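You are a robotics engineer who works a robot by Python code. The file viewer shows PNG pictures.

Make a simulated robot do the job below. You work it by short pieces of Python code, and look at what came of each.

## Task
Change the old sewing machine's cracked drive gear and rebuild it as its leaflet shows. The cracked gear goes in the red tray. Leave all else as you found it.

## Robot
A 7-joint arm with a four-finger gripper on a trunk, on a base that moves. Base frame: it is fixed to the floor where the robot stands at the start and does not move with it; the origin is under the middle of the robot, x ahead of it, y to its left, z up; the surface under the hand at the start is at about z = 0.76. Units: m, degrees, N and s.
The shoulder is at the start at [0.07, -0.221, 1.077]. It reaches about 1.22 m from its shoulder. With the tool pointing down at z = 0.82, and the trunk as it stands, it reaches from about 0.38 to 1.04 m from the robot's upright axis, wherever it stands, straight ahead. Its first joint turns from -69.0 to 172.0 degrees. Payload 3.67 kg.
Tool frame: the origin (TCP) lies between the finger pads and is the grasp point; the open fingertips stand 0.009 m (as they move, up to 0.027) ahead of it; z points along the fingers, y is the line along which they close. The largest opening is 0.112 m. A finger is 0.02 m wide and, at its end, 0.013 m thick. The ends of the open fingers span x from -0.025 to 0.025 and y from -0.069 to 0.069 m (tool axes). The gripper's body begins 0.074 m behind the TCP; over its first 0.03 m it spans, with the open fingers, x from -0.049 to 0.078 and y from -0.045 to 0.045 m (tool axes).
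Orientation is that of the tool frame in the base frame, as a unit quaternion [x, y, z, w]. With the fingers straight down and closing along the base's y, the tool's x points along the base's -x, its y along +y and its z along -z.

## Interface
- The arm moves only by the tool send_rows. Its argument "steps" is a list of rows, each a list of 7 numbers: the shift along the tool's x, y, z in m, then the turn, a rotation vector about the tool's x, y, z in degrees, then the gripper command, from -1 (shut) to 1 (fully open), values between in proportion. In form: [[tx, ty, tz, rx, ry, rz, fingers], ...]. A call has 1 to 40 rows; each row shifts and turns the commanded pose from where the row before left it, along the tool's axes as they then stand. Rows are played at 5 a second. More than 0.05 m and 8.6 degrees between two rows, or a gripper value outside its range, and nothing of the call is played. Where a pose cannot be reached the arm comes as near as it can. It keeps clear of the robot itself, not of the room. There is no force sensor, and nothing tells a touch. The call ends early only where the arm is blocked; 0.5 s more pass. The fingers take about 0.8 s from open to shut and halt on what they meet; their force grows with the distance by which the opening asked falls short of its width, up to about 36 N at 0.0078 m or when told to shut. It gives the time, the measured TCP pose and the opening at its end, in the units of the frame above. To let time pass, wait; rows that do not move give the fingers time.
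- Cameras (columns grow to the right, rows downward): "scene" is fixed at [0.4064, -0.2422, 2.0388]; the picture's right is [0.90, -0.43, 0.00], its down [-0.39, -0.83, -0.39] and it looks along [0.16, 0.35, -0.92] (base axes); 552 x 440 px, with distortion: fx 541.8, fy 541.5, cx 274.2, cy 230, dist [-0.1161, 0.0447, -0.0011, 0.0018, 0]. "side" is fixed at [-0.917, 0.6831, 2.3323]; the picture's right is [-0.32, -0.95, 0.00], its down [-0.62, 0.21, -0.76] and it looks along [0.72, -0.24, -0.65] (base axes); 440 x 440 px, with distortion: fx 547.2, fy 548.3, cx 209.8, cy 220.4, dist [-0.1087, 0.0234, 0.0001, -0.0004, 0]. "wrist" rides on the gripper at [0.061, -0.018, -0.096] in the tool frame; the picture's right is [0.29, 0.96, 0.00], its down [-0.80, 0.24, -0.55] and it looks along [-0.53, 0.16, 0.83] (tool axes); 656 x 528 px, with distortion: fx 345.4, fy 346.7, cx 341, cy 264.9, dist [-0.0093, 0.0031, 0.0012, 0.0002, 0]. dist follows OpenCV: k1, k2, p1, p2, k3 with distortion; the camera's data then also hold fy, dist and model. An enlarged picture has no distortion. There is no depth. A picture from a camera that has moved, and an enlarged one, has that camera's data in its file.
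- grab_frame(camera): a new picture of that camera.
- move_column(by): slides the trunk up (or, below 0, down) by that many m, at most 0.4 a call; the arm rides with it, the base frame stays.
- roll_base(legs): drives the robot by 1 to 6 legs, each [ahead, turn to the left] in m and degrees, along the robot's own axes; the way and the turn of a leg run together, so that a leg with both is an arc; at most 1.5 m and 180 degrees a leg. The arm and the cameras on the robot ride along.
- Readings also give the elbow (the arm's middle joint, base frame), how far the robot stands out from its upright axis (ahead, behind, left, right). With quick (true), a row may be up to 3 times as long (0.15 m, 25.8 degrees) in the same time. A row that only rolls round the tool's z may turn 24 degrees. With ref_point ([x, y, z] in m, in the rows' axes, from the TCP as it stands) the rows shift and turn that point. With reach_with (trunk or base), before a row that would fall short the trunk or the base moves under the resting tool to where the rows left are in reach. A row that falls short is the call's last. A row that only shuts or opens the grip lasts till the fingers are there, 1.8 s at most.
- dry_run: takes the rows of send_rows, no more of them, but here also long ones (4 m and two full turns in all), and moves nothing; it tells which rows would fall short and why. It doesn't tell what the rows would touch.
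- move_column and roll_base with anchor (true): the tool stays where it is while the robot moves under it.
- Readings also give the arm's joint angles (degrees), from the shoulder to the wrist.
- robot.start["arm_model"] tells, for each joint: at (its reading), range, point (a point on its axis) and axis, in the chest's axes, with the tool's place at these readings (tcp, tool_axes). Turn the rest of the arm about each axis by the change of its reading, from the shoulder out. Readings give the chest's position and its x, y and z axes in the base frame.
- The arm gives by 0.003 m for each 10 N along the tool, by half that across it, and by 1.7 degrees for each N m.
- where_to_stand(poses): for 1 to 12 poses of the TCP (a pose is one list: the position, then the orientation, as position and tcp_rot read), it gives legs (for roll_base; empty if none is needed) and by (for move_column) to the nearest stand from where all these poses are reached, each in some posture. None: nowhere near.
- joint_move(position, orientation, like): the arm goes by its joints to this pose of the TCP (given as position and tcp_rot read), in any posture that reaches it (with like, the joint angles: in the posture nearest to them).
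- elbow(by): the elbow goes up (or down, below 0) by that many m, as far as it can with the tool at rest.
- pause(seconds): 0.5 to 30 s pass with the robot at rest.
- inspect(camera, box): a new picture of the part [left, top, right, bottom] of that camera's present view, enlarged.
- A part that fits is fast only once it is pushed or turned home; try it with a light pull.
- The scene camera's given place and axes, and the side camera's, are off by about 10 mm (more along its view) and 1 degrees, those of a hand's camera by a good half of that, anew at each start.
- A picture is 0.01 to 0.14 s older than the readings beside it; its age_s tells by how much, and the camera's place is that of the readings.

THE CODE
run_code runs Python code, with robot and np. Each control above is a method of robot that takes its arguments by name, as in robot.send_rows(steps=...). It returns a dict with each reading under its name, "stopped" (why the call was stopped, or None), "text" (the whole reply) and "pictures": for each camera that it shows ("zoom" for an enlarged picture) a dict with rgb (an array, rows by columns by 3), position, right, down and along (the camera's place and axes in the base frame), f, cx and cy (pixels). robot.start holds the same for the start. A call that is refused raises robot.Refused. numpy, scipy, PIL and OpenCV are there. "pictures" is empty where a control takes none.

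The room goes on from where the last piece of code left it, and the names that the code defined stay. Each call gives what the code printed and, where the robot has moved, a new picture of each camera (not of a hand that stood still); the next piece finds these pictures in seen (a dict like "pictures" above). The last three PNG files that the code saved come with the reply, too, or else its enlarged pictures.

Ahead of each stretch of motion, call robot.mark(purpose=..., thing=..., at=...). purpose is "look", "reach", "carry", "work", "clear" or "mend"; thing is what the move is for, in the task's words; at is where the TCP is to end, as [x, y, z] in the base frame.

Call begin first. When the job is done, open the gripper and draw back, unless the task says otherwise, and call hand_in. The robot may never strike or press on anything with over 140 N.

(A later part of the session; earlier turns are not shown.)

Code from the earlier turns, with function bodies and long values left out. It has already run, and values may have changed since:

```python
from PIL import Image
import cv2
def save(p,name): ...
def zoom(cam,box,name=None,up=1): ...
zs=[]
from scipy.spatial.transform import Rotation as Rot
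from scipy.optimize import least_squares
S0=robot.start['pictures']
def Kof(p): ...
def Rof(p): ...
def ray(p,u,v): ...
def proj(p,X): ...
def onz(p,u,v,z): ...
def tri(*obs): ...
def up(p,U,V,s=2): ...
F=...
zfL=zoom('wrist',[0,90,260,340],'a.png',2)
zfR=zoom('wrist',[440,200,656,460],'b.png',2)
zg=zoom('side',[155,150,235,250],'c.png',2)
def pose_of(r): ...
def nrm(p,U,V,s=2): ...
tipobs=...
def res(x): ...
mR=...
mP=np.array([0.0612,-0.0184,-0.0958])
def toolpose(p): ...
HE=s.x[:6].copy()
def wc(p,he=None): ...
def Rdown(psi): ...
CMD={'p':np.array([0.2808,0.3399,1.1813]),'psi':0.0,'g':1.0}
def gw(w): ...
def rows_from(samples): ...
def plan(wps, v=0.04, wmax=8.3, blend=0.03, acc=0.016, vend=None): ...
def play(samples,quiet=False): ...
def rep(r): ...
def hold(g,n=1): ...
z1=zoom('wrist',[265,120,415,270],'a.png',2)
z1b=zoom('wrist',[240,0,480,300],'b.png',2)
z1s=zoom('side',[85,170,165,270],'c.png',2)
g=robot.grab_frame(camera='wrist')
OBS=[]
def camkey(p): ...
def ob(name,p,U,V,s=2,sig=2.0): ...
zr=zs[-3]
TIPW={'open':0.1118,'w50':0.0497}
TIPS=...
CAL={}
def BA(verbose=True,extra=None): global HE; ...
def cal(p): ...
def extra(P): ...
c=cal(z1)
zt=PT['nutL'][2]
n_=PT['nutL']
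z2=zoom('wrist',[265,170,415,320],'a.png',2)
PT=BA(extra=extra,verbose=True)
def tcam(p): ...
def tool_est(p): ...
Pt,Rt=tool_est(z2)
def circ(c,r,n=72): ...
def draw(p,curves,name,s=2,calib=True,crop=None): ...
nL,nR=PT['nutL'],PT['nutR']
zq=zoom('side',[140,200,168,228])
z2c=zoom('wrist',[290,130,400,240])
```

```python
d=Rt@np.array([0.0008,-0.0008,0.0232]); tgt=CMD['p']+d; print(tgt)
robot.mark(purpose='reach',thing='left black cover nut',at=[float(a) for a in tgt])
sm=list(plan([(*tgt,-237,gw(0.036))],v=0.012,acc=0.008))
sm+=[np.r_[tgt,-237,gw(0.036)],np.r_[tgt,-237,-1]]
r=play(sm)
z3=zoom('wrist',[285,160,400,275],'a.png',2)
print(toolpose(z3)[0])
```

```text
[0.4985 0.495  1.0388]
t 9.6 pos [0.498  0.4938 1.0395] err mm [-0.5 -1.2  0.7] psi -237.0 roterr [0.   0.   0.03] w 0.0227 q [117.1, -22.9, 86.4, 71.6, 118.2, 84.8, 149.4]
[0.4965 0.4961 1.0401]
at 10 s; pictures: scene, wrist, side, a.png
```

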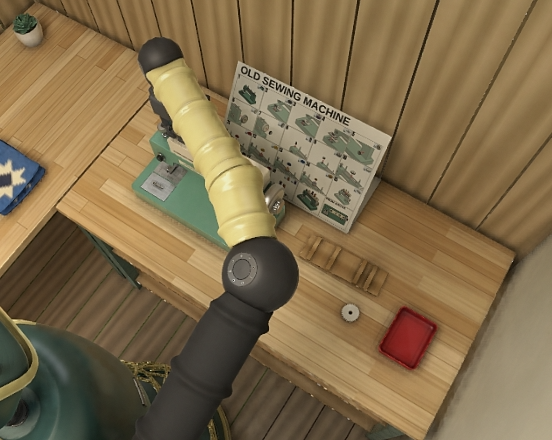

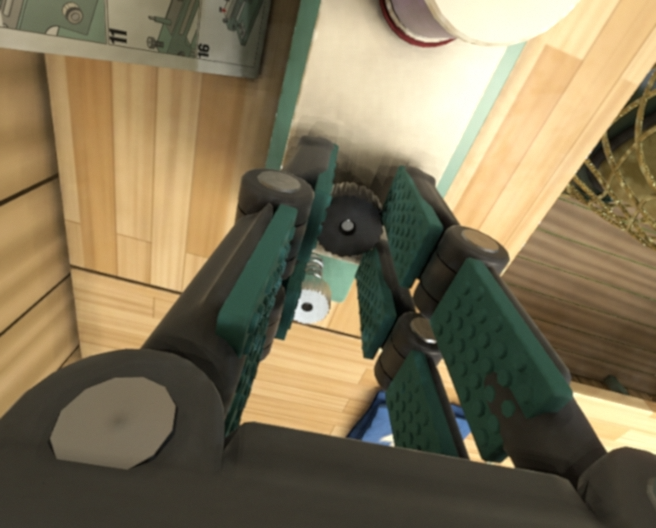

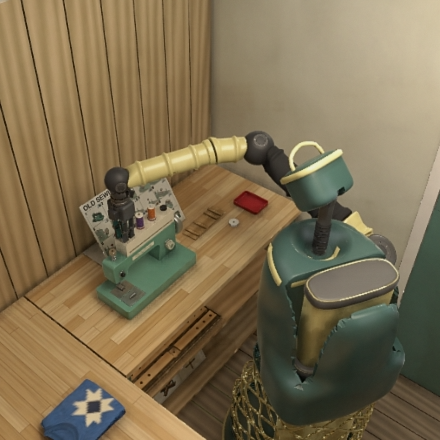

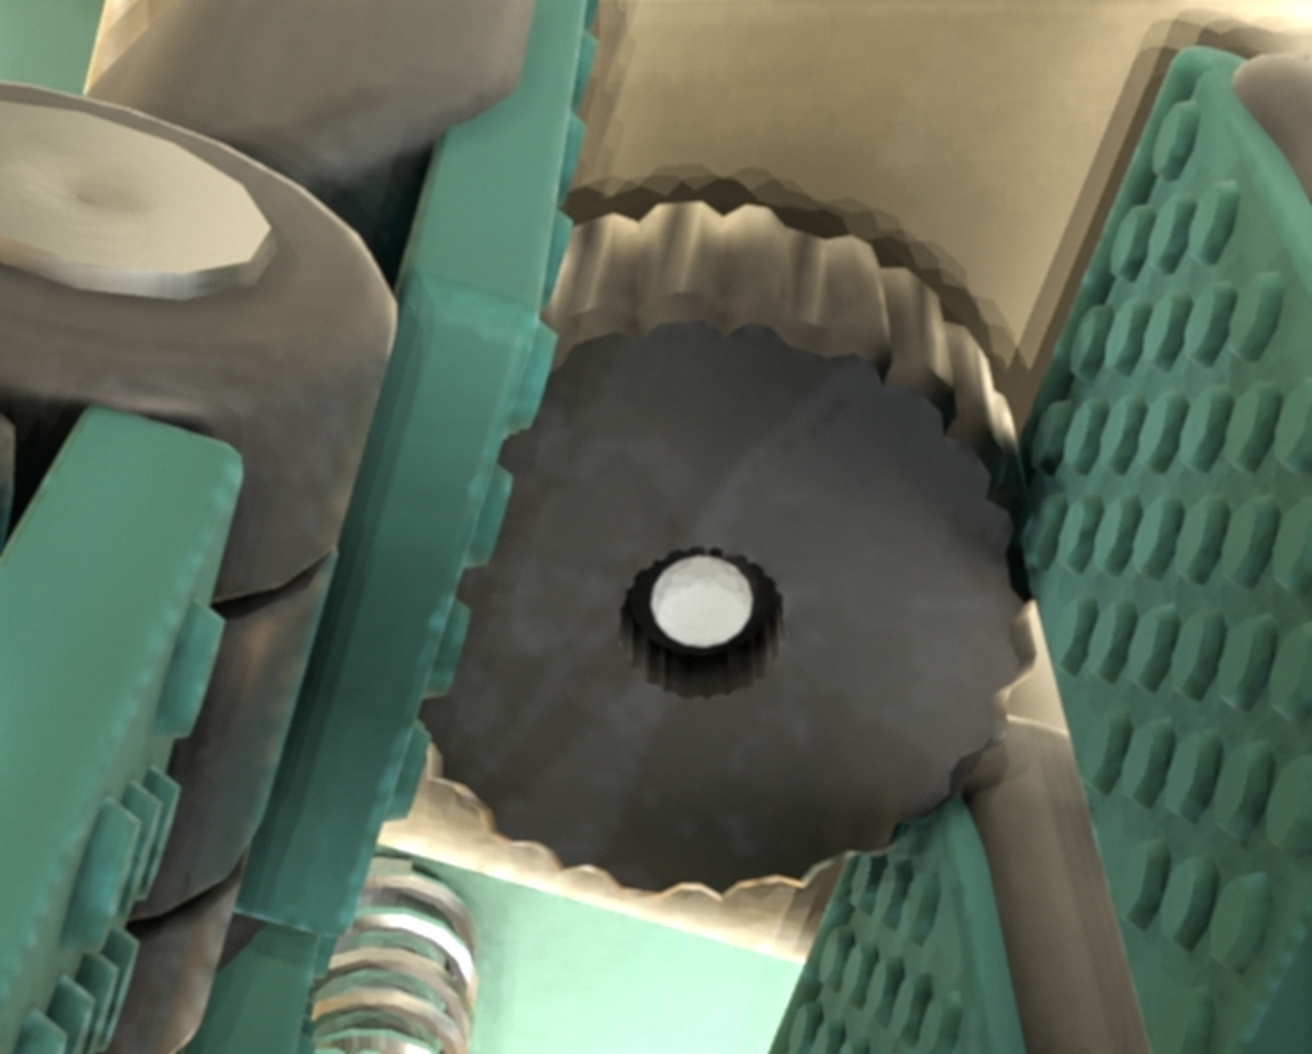

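```python
def roll(psi_to,g=None,step=20,p=None,psi0=None):
    p=CMD['p'] if p is None else p; g=CMD['g'] if g is None else g; psi0=CMD['psi'] if psi0 is None else psi0
    D=abs(psi_to-psi0)
    for n in range(1,100):
        i=np.arange(n); sp=np.minimum(step,np.minimum(9*(i+1),9*(n-i)))
        if sp.sum()>=D: break
    return [np.r_[p,psi0+np.sign(psi_to-psi0)*a,g] for a in np.cumsum(sp)*D/sp.sum()]
gripL=CMD['p'].copy()
robot.mark(purpose='work',thing='left black cover nut',at=[float(a) for a in gripL+[0,0,.002]])
p1=gripL+[0,0,0.002]
r=play([np.r_[p1,-237,-1]]+roll(-147,-1,15,p1))
z4=zoom('wrist',[285,160,400,275],'a.png',2)
z4s=zoom('side',[95,200,168,273],'b.png',2)
print(toolpose(z4)[0])
```

```text
t 11.6 pos [0.4981 0.4938 1.0397] err mm [-0.4 -1.2 -1.1] psi -147.0 roterr [0.22 0.07 0.24] w 0.0227 q [109.3, -22.8, 93.9, 71.7, 108.1, 91.9, 62.3]
[0.4968 0.4939 1.0401]
at 12 s; pictures: scene, wrist, side, a.png, b.png
```

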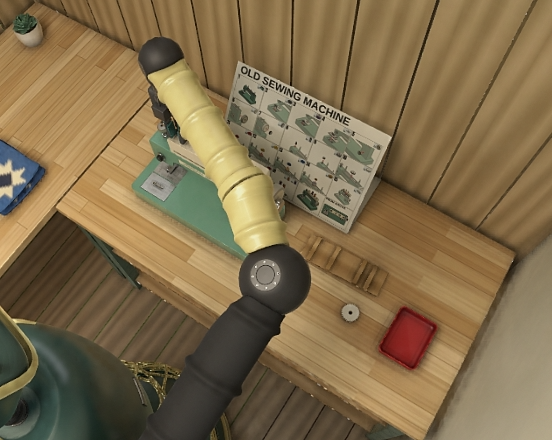

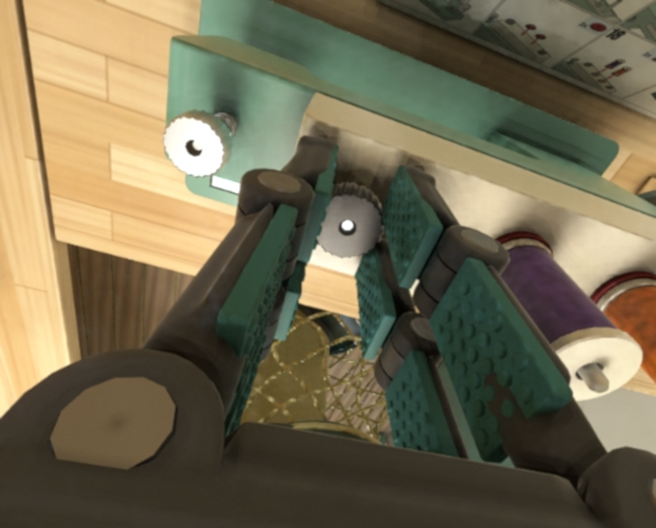

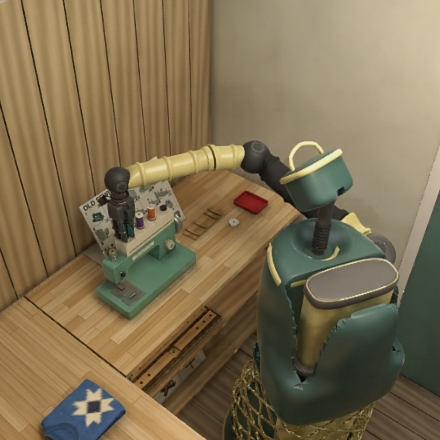

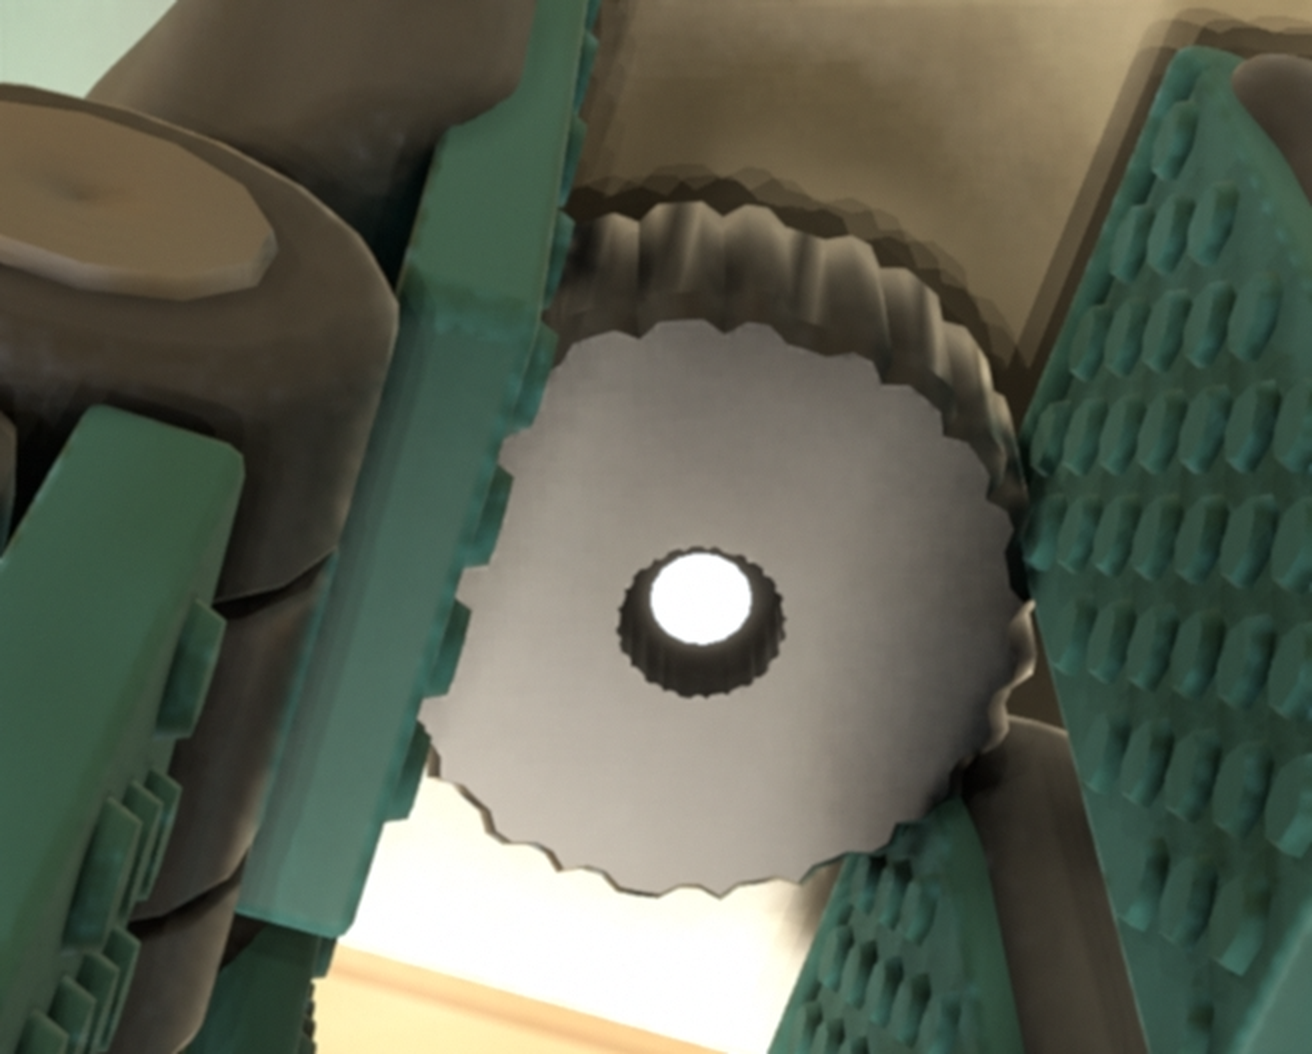

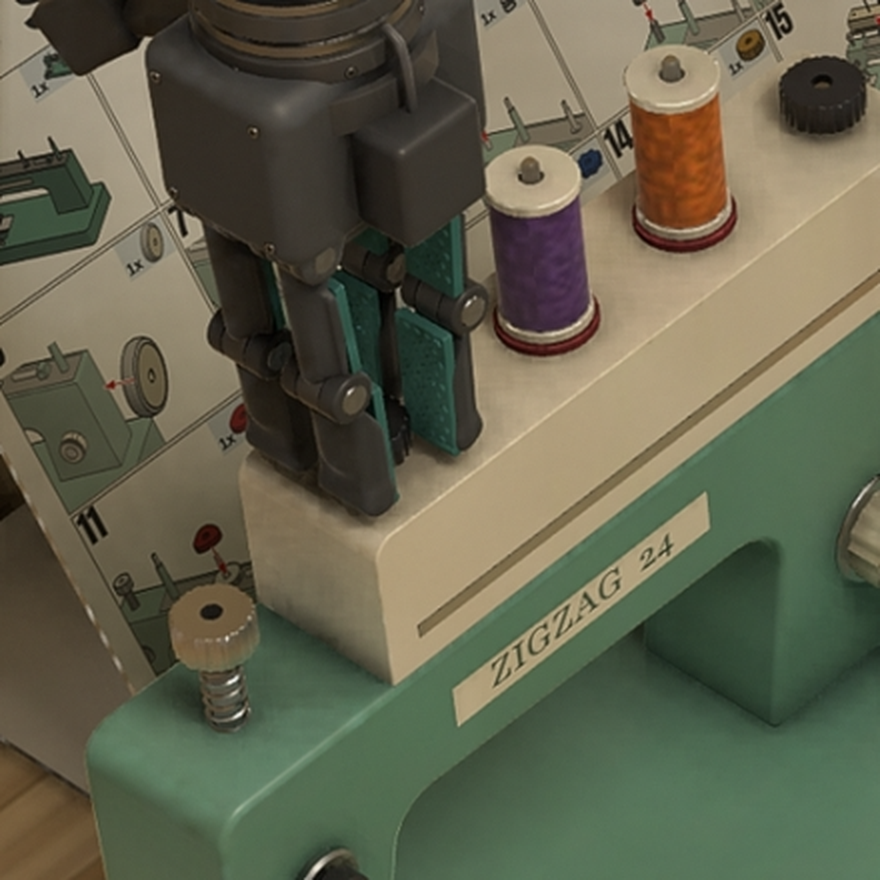

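```python
r=play(roll(73,-1,22))
print(r['text'])
z5=zoom('wrist',[285,160,400,275],'a.png',2)
print(toolpose(z5)[0])
```

```text
t 14.3 pos [0.4972 0.4943 1.0399] err mm [-1.3 -0.7 -0.9] psi 73.0 roterr [-0.16  0.02 -0.15] w 0.0227 q [104.4, -23.4, 98.5, 71.5, 101.9, 96.7, -156.2]
clock: 14.3
position: [0.4972, 0.4943, 1.0399]
tcp_rot: [-0.594, 0.805, -0.001, -0.001]
gripper_width: 0.0227
joint angles: [104.4, -23.4, 98.5, 71.5, 101.9, 96.7, -156.2]
elbow: [0.5185, 0.0211, 1.1978]
joints allow a turn about the tool's z of: [190.0, -10.0]
trunk travel left (down, up): [-0.525, 0.315]
robot x, y, heading: [0.0004, -0.0011, 0.0]
stands out: [0.601, 0.28, 0.547, 0.309]
chest position: [-0.0005, 0.0007, 1.0775]
chest axes: [[1.0, -0.0001, 0.0001], [0.0001, 1.0, -0.0005], [-0.0001, 0.0005, 1.0]]
[0.4969 0.4949 1.0405]
at 14 s; pictures: scene, wrist, side, a.png
```

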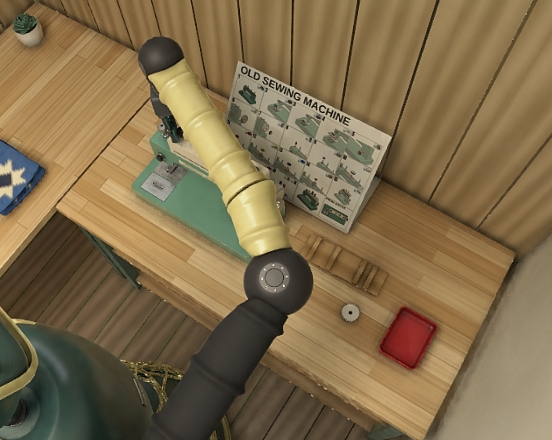

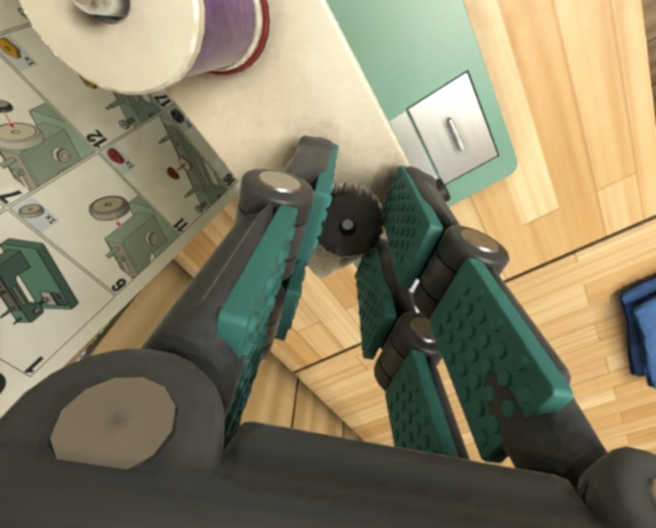

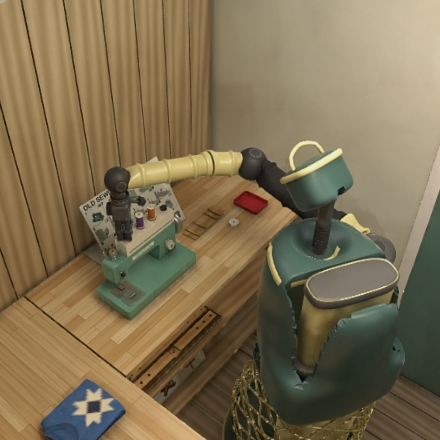

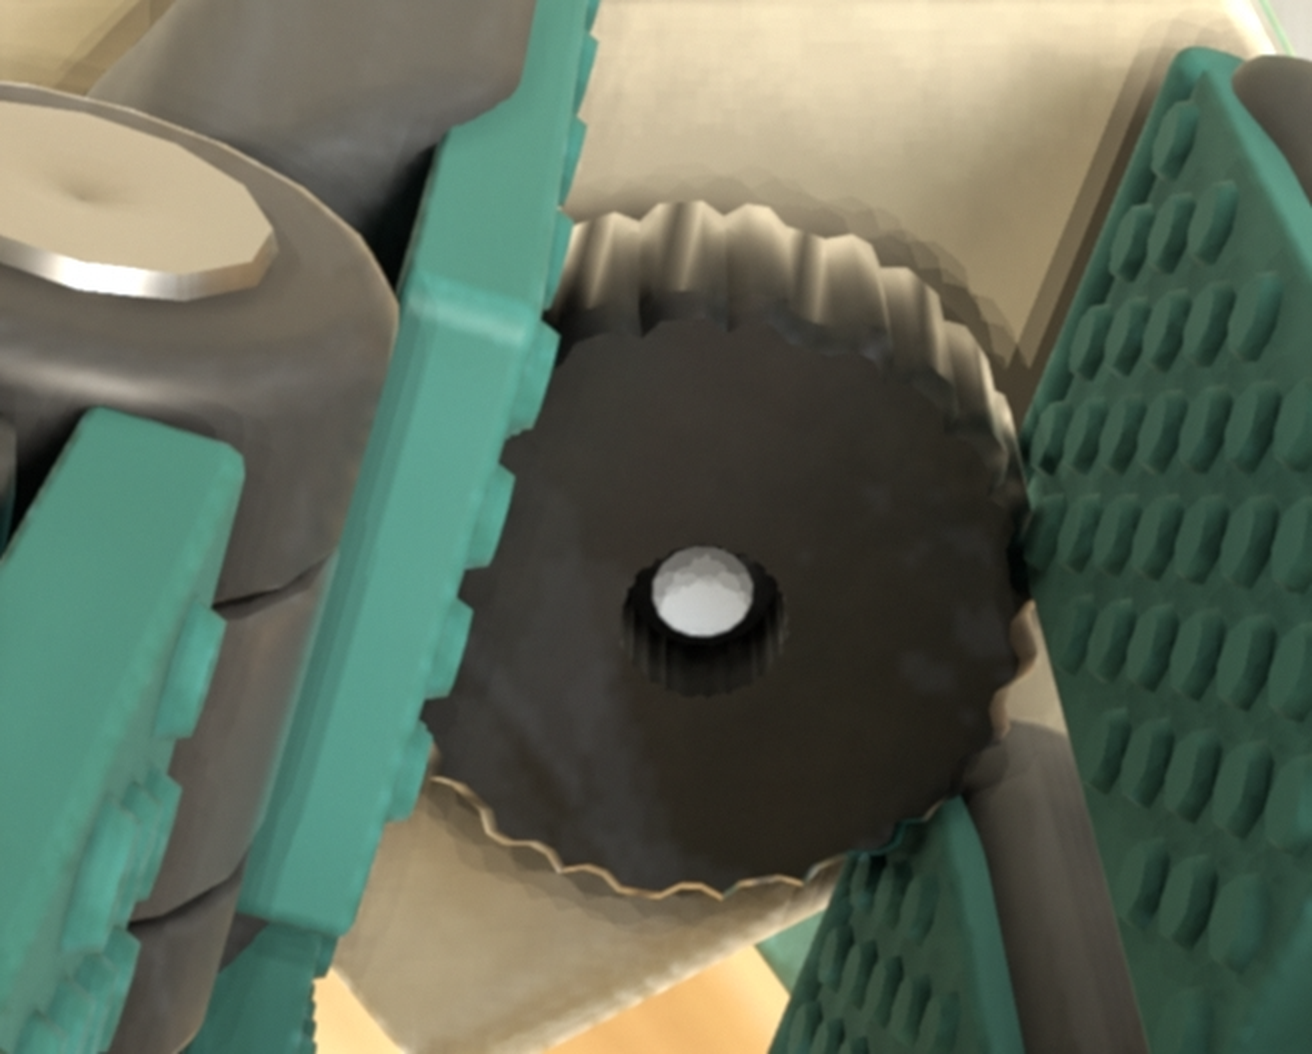

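```python
p2=gripL+[0,0,0.0045]
r=play([np.r_[p2,73,-1]])
z6=zoom('wrist',[285,160,400,275],'a.png',2)
print(toolpose(z6)[0])
```

```text
t 14.7 pos [0.4972 0.4943 1.0399] err mm [-1.3 -0.7 -3.4] psi 73.0 roterr [-0.14  0.18  0.01] w 0.0227 q [104.5, -23.4, 98.5, 71.6, 101.9, 96.7, -156.4]
[0.4963 0.496  1.0407]
at 15 s; pictures: scene, wrist, side, a.png
```

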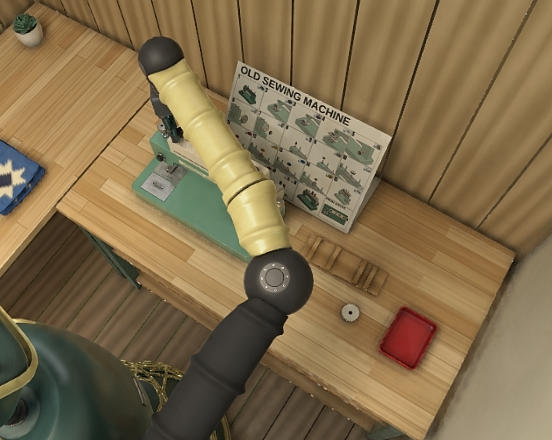

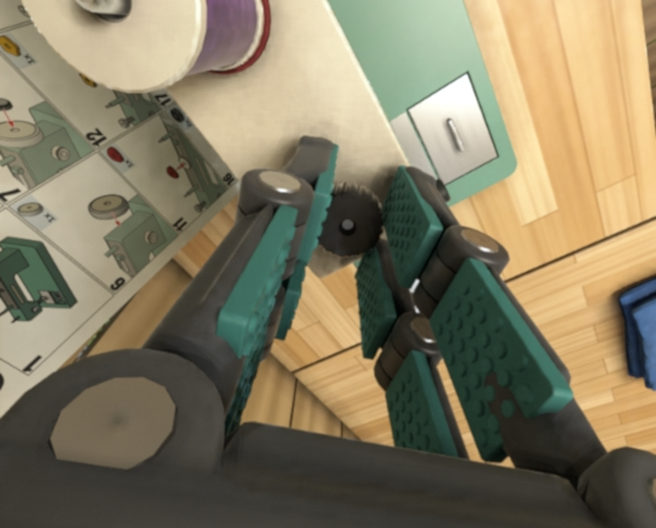

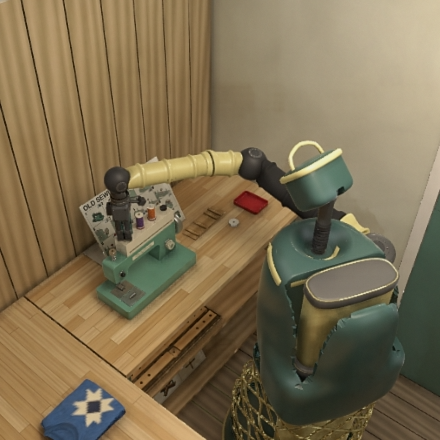

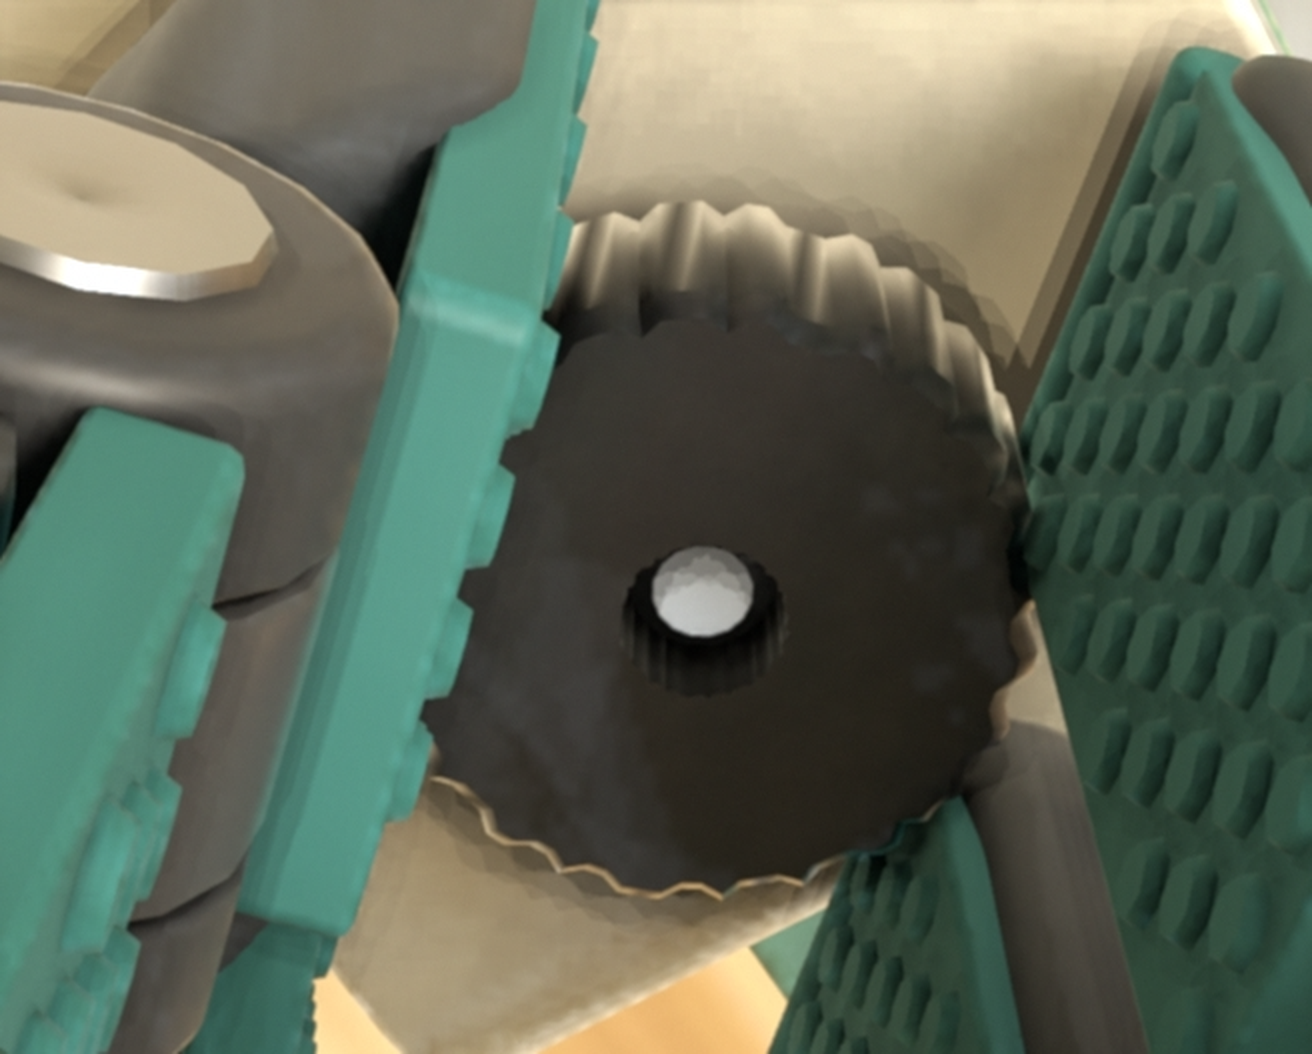

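```python
pn=np.array([0.4974,0.4950,gripL[2]])
g_o=gw(0.036)
sm=[np.r_[pn,73,-1],np.r_[pn,73,g_o]]+roll(-237,g_o,24,pn,73)+[np.r_[pn,-237,g_o],np.r_[pn,-237,-1]]
r=play(sm)
z7=zoom('wrist',[285,160,400,275],'a.png',2)
pu=pn+[0,0,0.003]
r=play([np.r_[pu,-237,-1]]+roll(-137,-1,22,pu))
z8=zoom('wrist',[285,160,400,275],'b.png',2)
print(toolpose(z8)[0])
```

```text
t 19.7 pos [0.4978 0.4944 1.0393] err mm [ 0.4 -0.6  0.5] psi -237.0 roterr [ 0.16  0.05 -0.23] w 0.0231 q [118.8, -22.8, 84.9, 71.7, 120.5, 83.5, 148.8]
t 21.7 pos [0.4981 0.4955 1.0409] err mm [ 0.7  0.5 -0.9] psi -137.0 roterr [ 0.08 -0.21 -0.18] w 0.0231 q [110.4, -22.7, 93.2, 71.8, 109.1, 91.1, 52.4]
[0.4989 0.4949 1.0413]
at 22 s; pictures: scene, wrist, side, a.png, b.png
```

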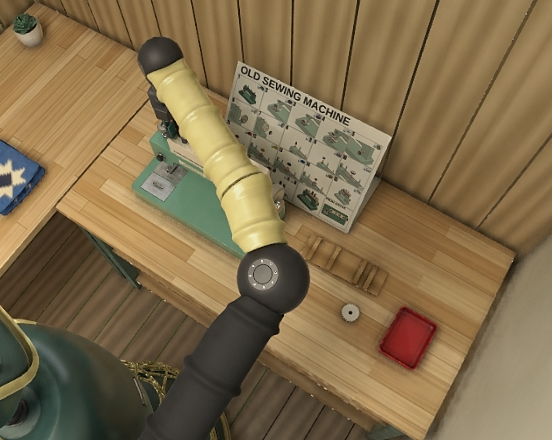

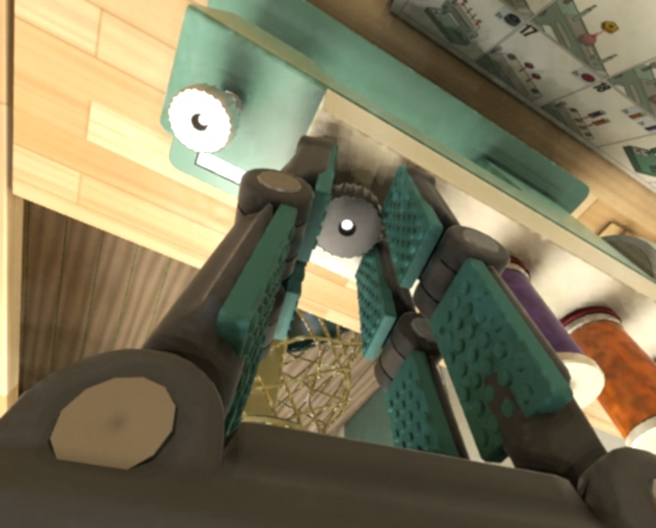

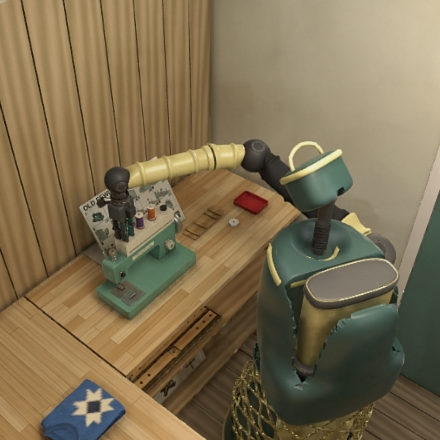

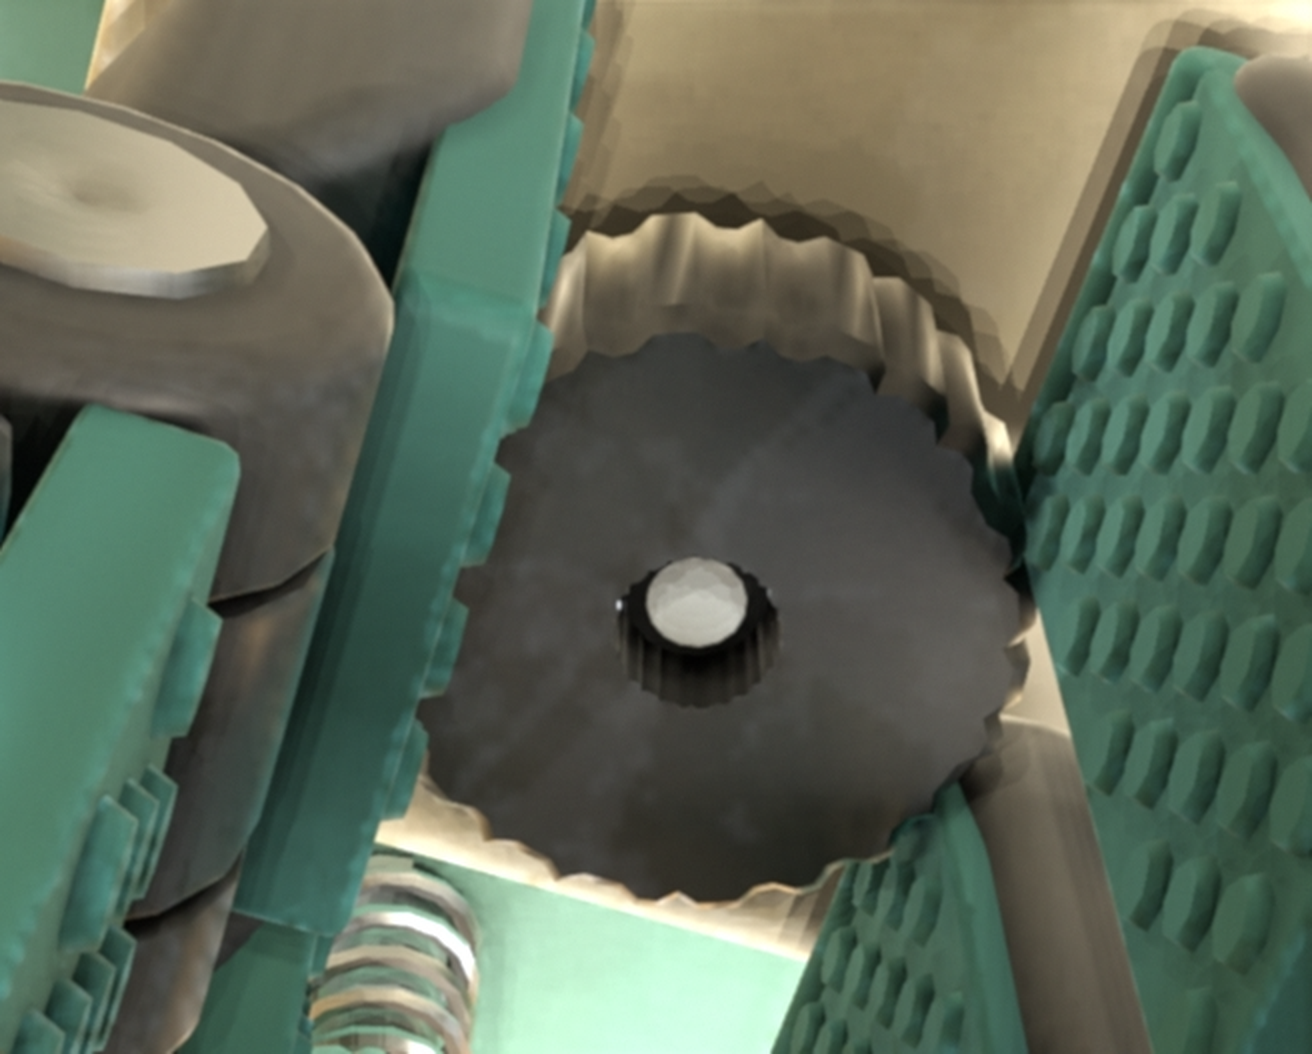

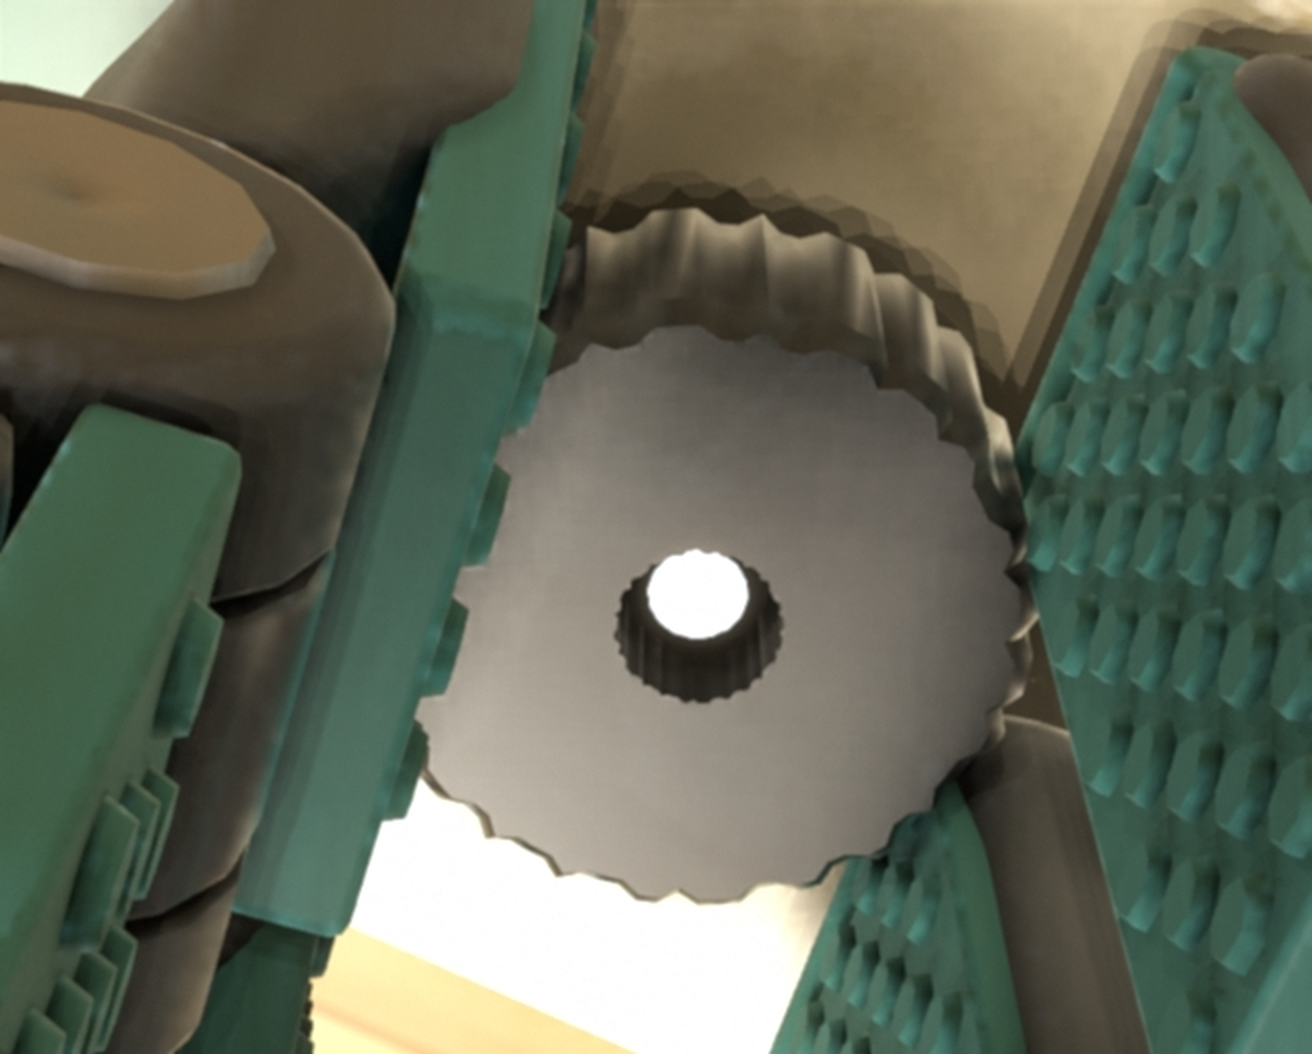

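```python
def crop(p,box,s=2):
    return cv2.resize(np.asarray(p['rgb']).astype(np.uint8)[box[1]:box[3],box[0]:box[2]],None,fx=s,fy=s,interpolation=cv2.INTER_CUBIC)
pu=pn+[0,0,0.0045]
ims=[]
r=play([np.r_[pu,-137,-1]]+roll(-32,-1,22,pu))
z9=zoom('wrist',[285,160,400,275]); ims.append(crop(z9,[250,220,450,400],3)); print(toolpose(z9)[0])
if r['position'][2]<pu[2]-0.0005:
    r=play(roll(73,-1,22,pu))
    z10=zoom('wrist',[285,160,400,275]); ims.append(crop(z10,[250,220,450,400],3)); print(toolpose(z10)[0])
Image.fromarray(np.hstack([crop(z8,[250,220,450,400],3)]+ims)).save('a.png')
```

```text
t 23.6 pos [0.4977 0.4954 1.0413] err mm [ 0.3  0.4 -2. ] psi -32.0 roterr [ 0.17  0.19 -0.16] w 0.023 q [106.3, -23.1, 97.0, 71.7, 104.2, 94.9, -51.6]
[0.4974 0.4948 1.0411]
t 25.5 pos [0.4975 0.4952 1.0417] err mm [ 0.1  0.2 -1.6] psi 73.0 roterr [0.09 0.07 0.17] w 0.023 q [103.6, -23.5, 99.7, 71.6, 100.6, 97.8, -156.3]
[0.4982 0.496  1.0421]
at 25 s; pictures: scene, wrist, side, a.png
```

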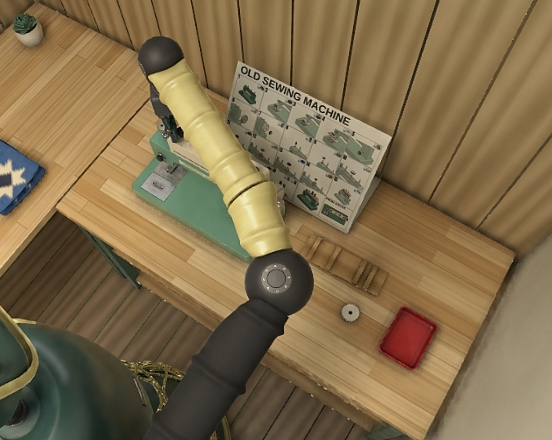

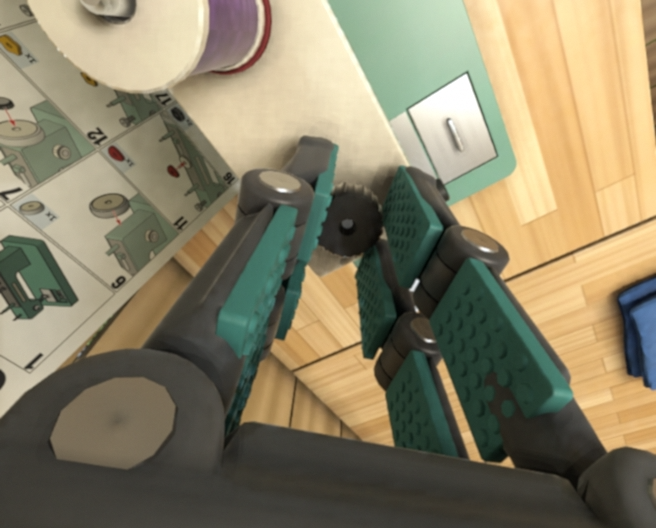

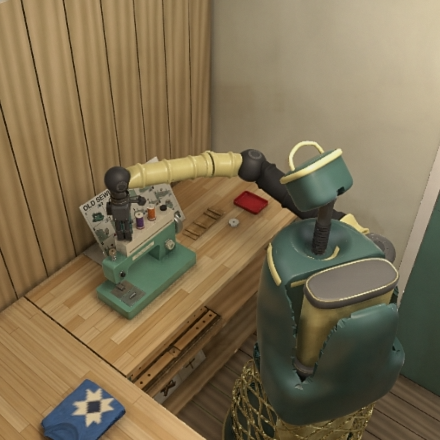

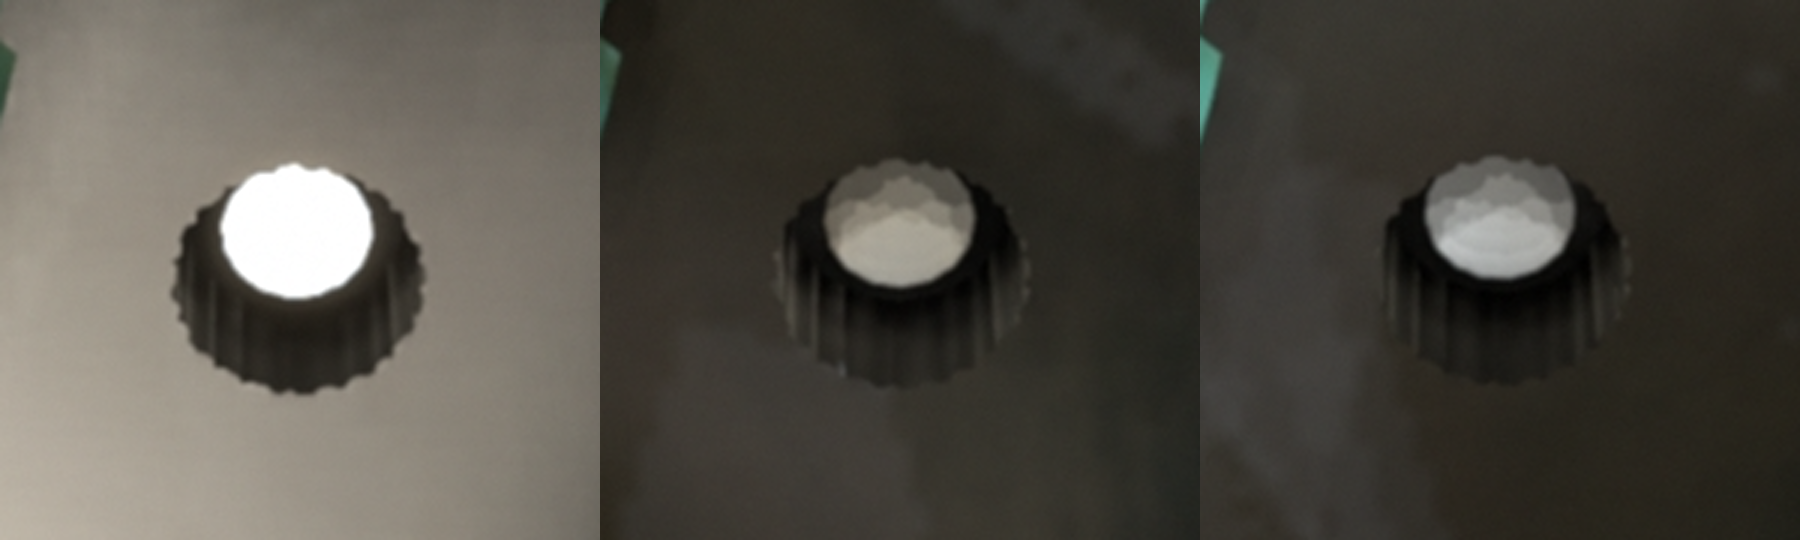

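```python
pn2=pn+[0,0,0.0012]
sm=[np.r_[pn2,73,-1],np.r_[pn2,73,g_o]]+roll(-237,g_o,24,pn2,73)+[np.r_[pn2,-237,g_o],np.r_[pn2,-237,-1]]
pu=pn2+[0,0,0.0045]
sm+=[np.r_[pu,-237,-1]]+roll(-117,-1,22,pu,-237)
r=play(sm); ims=[]
z=zoom('wrist',[285,160,400,275]); ims.append(crop(z,[250,220,450,400],3)); print(toolpose(z)[0])
for ps in (-22,73):
    if (r['position'][2]+toolpose(z)[0][2])/2>pu[2]-0.0003: break
    r=play(roll(ps,-1,22,pu))
    z=zoom('wrist',[285,160,400,275]); ims.append(crop(z,[250,220,450,400],3)); print(toolpose(z)[0])
Image.fromarray(np.hstack(ims)).save('a.png')
```

```text
t 31.9 pos [0.4976 0.4955 1.0418] err mm [ 0.2  0.5 -2.7] psi -117.0 roterr [ 0.06 -0.1  -0.23] w 0.023 q [109.6, -22.8, 93.9, 71.8, 108.1, 91.8, 32.8]
[0.4983 0.4944 1.0421]
t 33.5 pos [0.4974 0.4954 1.0421] err mm [ 0.   0.4 -2.4] psi -22.0 roterr [ 0.16  0.2  -0.15] w 0.023 q [106.5, -23.1, 97.2, 71.5, 104.3, 95.1, -61.5]
[0.4979 0.4948 1.0432]
t 35.0 pos [0.4974 0.4952 1.0436] err mm [ 0.   0.2 -0.9] psi 73.0 roterr [-0.2   0.28 -0.25] w 0.023 q [104.9, -23.4, 98.6, 71.4, 102.4, 96.8, -156.3]
[0.4979 0.4958 1.0437]
at 35 s; pictures: scene, wrist, side, a.png
```

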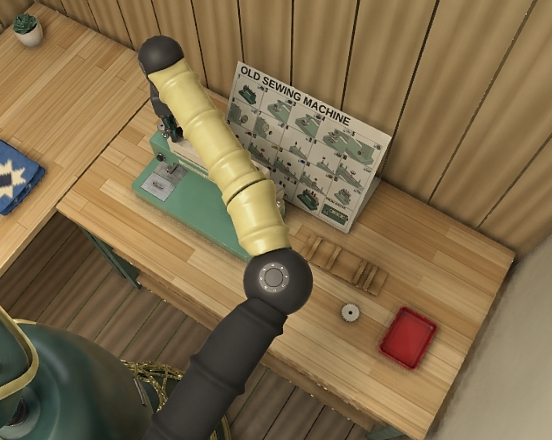

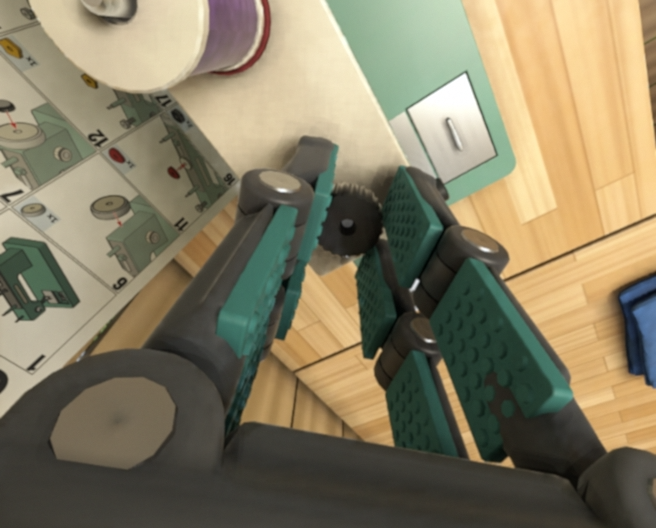

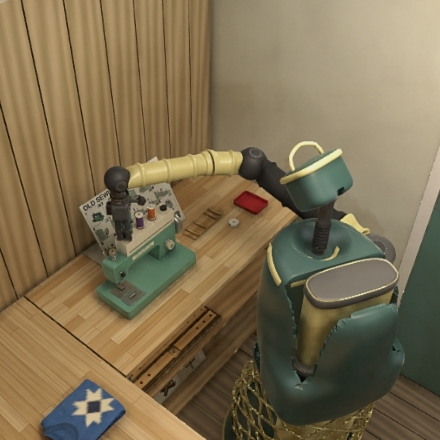

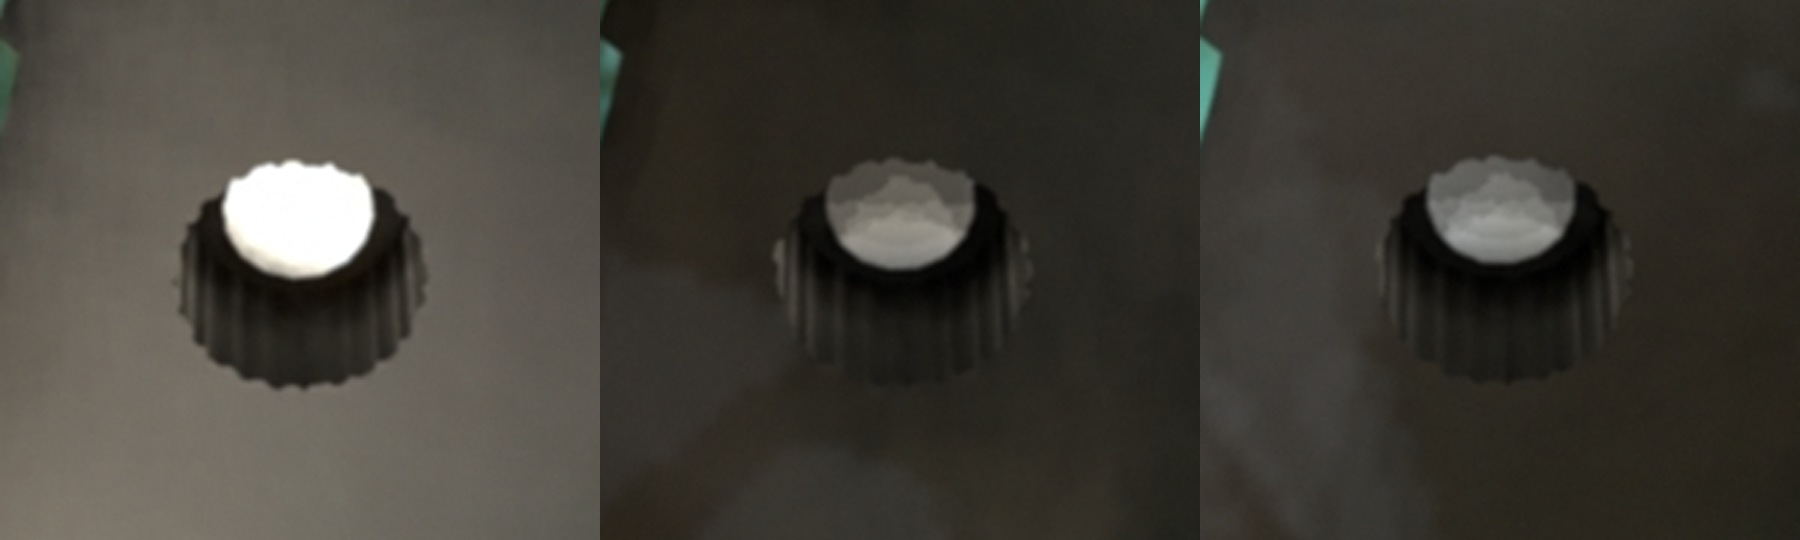

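```python
def zc_(r,z): return (r['position'][2]+toolpose(z)[0][2])/2
ims=[]
pu=pn+[0,0,0.0085]
r=play([np.r_[pu,73,-1]])
z=zoom('wrist',[285,160,400,275]); ims.append(crop(z,[250,220,450,400],3)); print(toolpose(z)[0])
if zc_(r,z)<pu[2]-0.002:
    pn2=pn+[0,0,0.0025]
    sm=[np.r_[pn2,73,-1],np.r_[pn2,73,g_o]]+roll(-237,g_o,24,pn2,73)+[np.r_[pn2,-237,g_o],np.r_[pn2,-237,-1]]
    pu=pn2+[0,0,0.006]
    sm+=[np.r_[pu,-237,-1]]+roll(-72,-1,22,pu,-237)
    r=play(sm)
    z=zoom('wrist',[285,160,400,275]); ims.append(crop(z,[250,220,450,400],3)); print(toolpose(z)[0])
    if zc_(r,z)<pu[2]-0.0015:
        r=play(roll(73,-1,22,pu))
        z=zoom('wrist',[285,160,400,275]); ims.append(crop(z,[250,220,450,400],3)); print(toolpose(z)[0])
Image.fromarray(np.hstack(ims)).save('a.png')
```

```text
t 35.3 pos [0.4974 0.4952 1.0437] err mm [ 0.   0.2 -3.6] psi 73.0 roterr [-0.27  0.37 -0.25] w 0.023 q [104.9, -23.4, 98.6, 71.3, 102.4, 96.9, -156.3]
[0.4979 0.4958 1.0437]
t 42.5 pos [0.4967 0.4954 1.0445] err mm [-0.7  0.4 -2.8] psi -72.0 roterr [ 0.09 -0.07 -0.02] w 0.023 q [106.3, -23.2, 97.5, 71.5, 103.8, 95.5, -11.6]
[0.4968 0.4961 1.044 ]
t 44.6 pos [0.4976 0.495  1.0457] err mm [ 0.2  0.  -1.6] psi 73.0 roterr [ 0.02  0.16 -0.09] w 0.023 q [105.6, -23.2, 98.1, 71.5, 103.2, 96.1, -156.5]
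[0.4979 0.4951 1.0454]
at 45 s; pictures: scene, wrist, side, a.png
```

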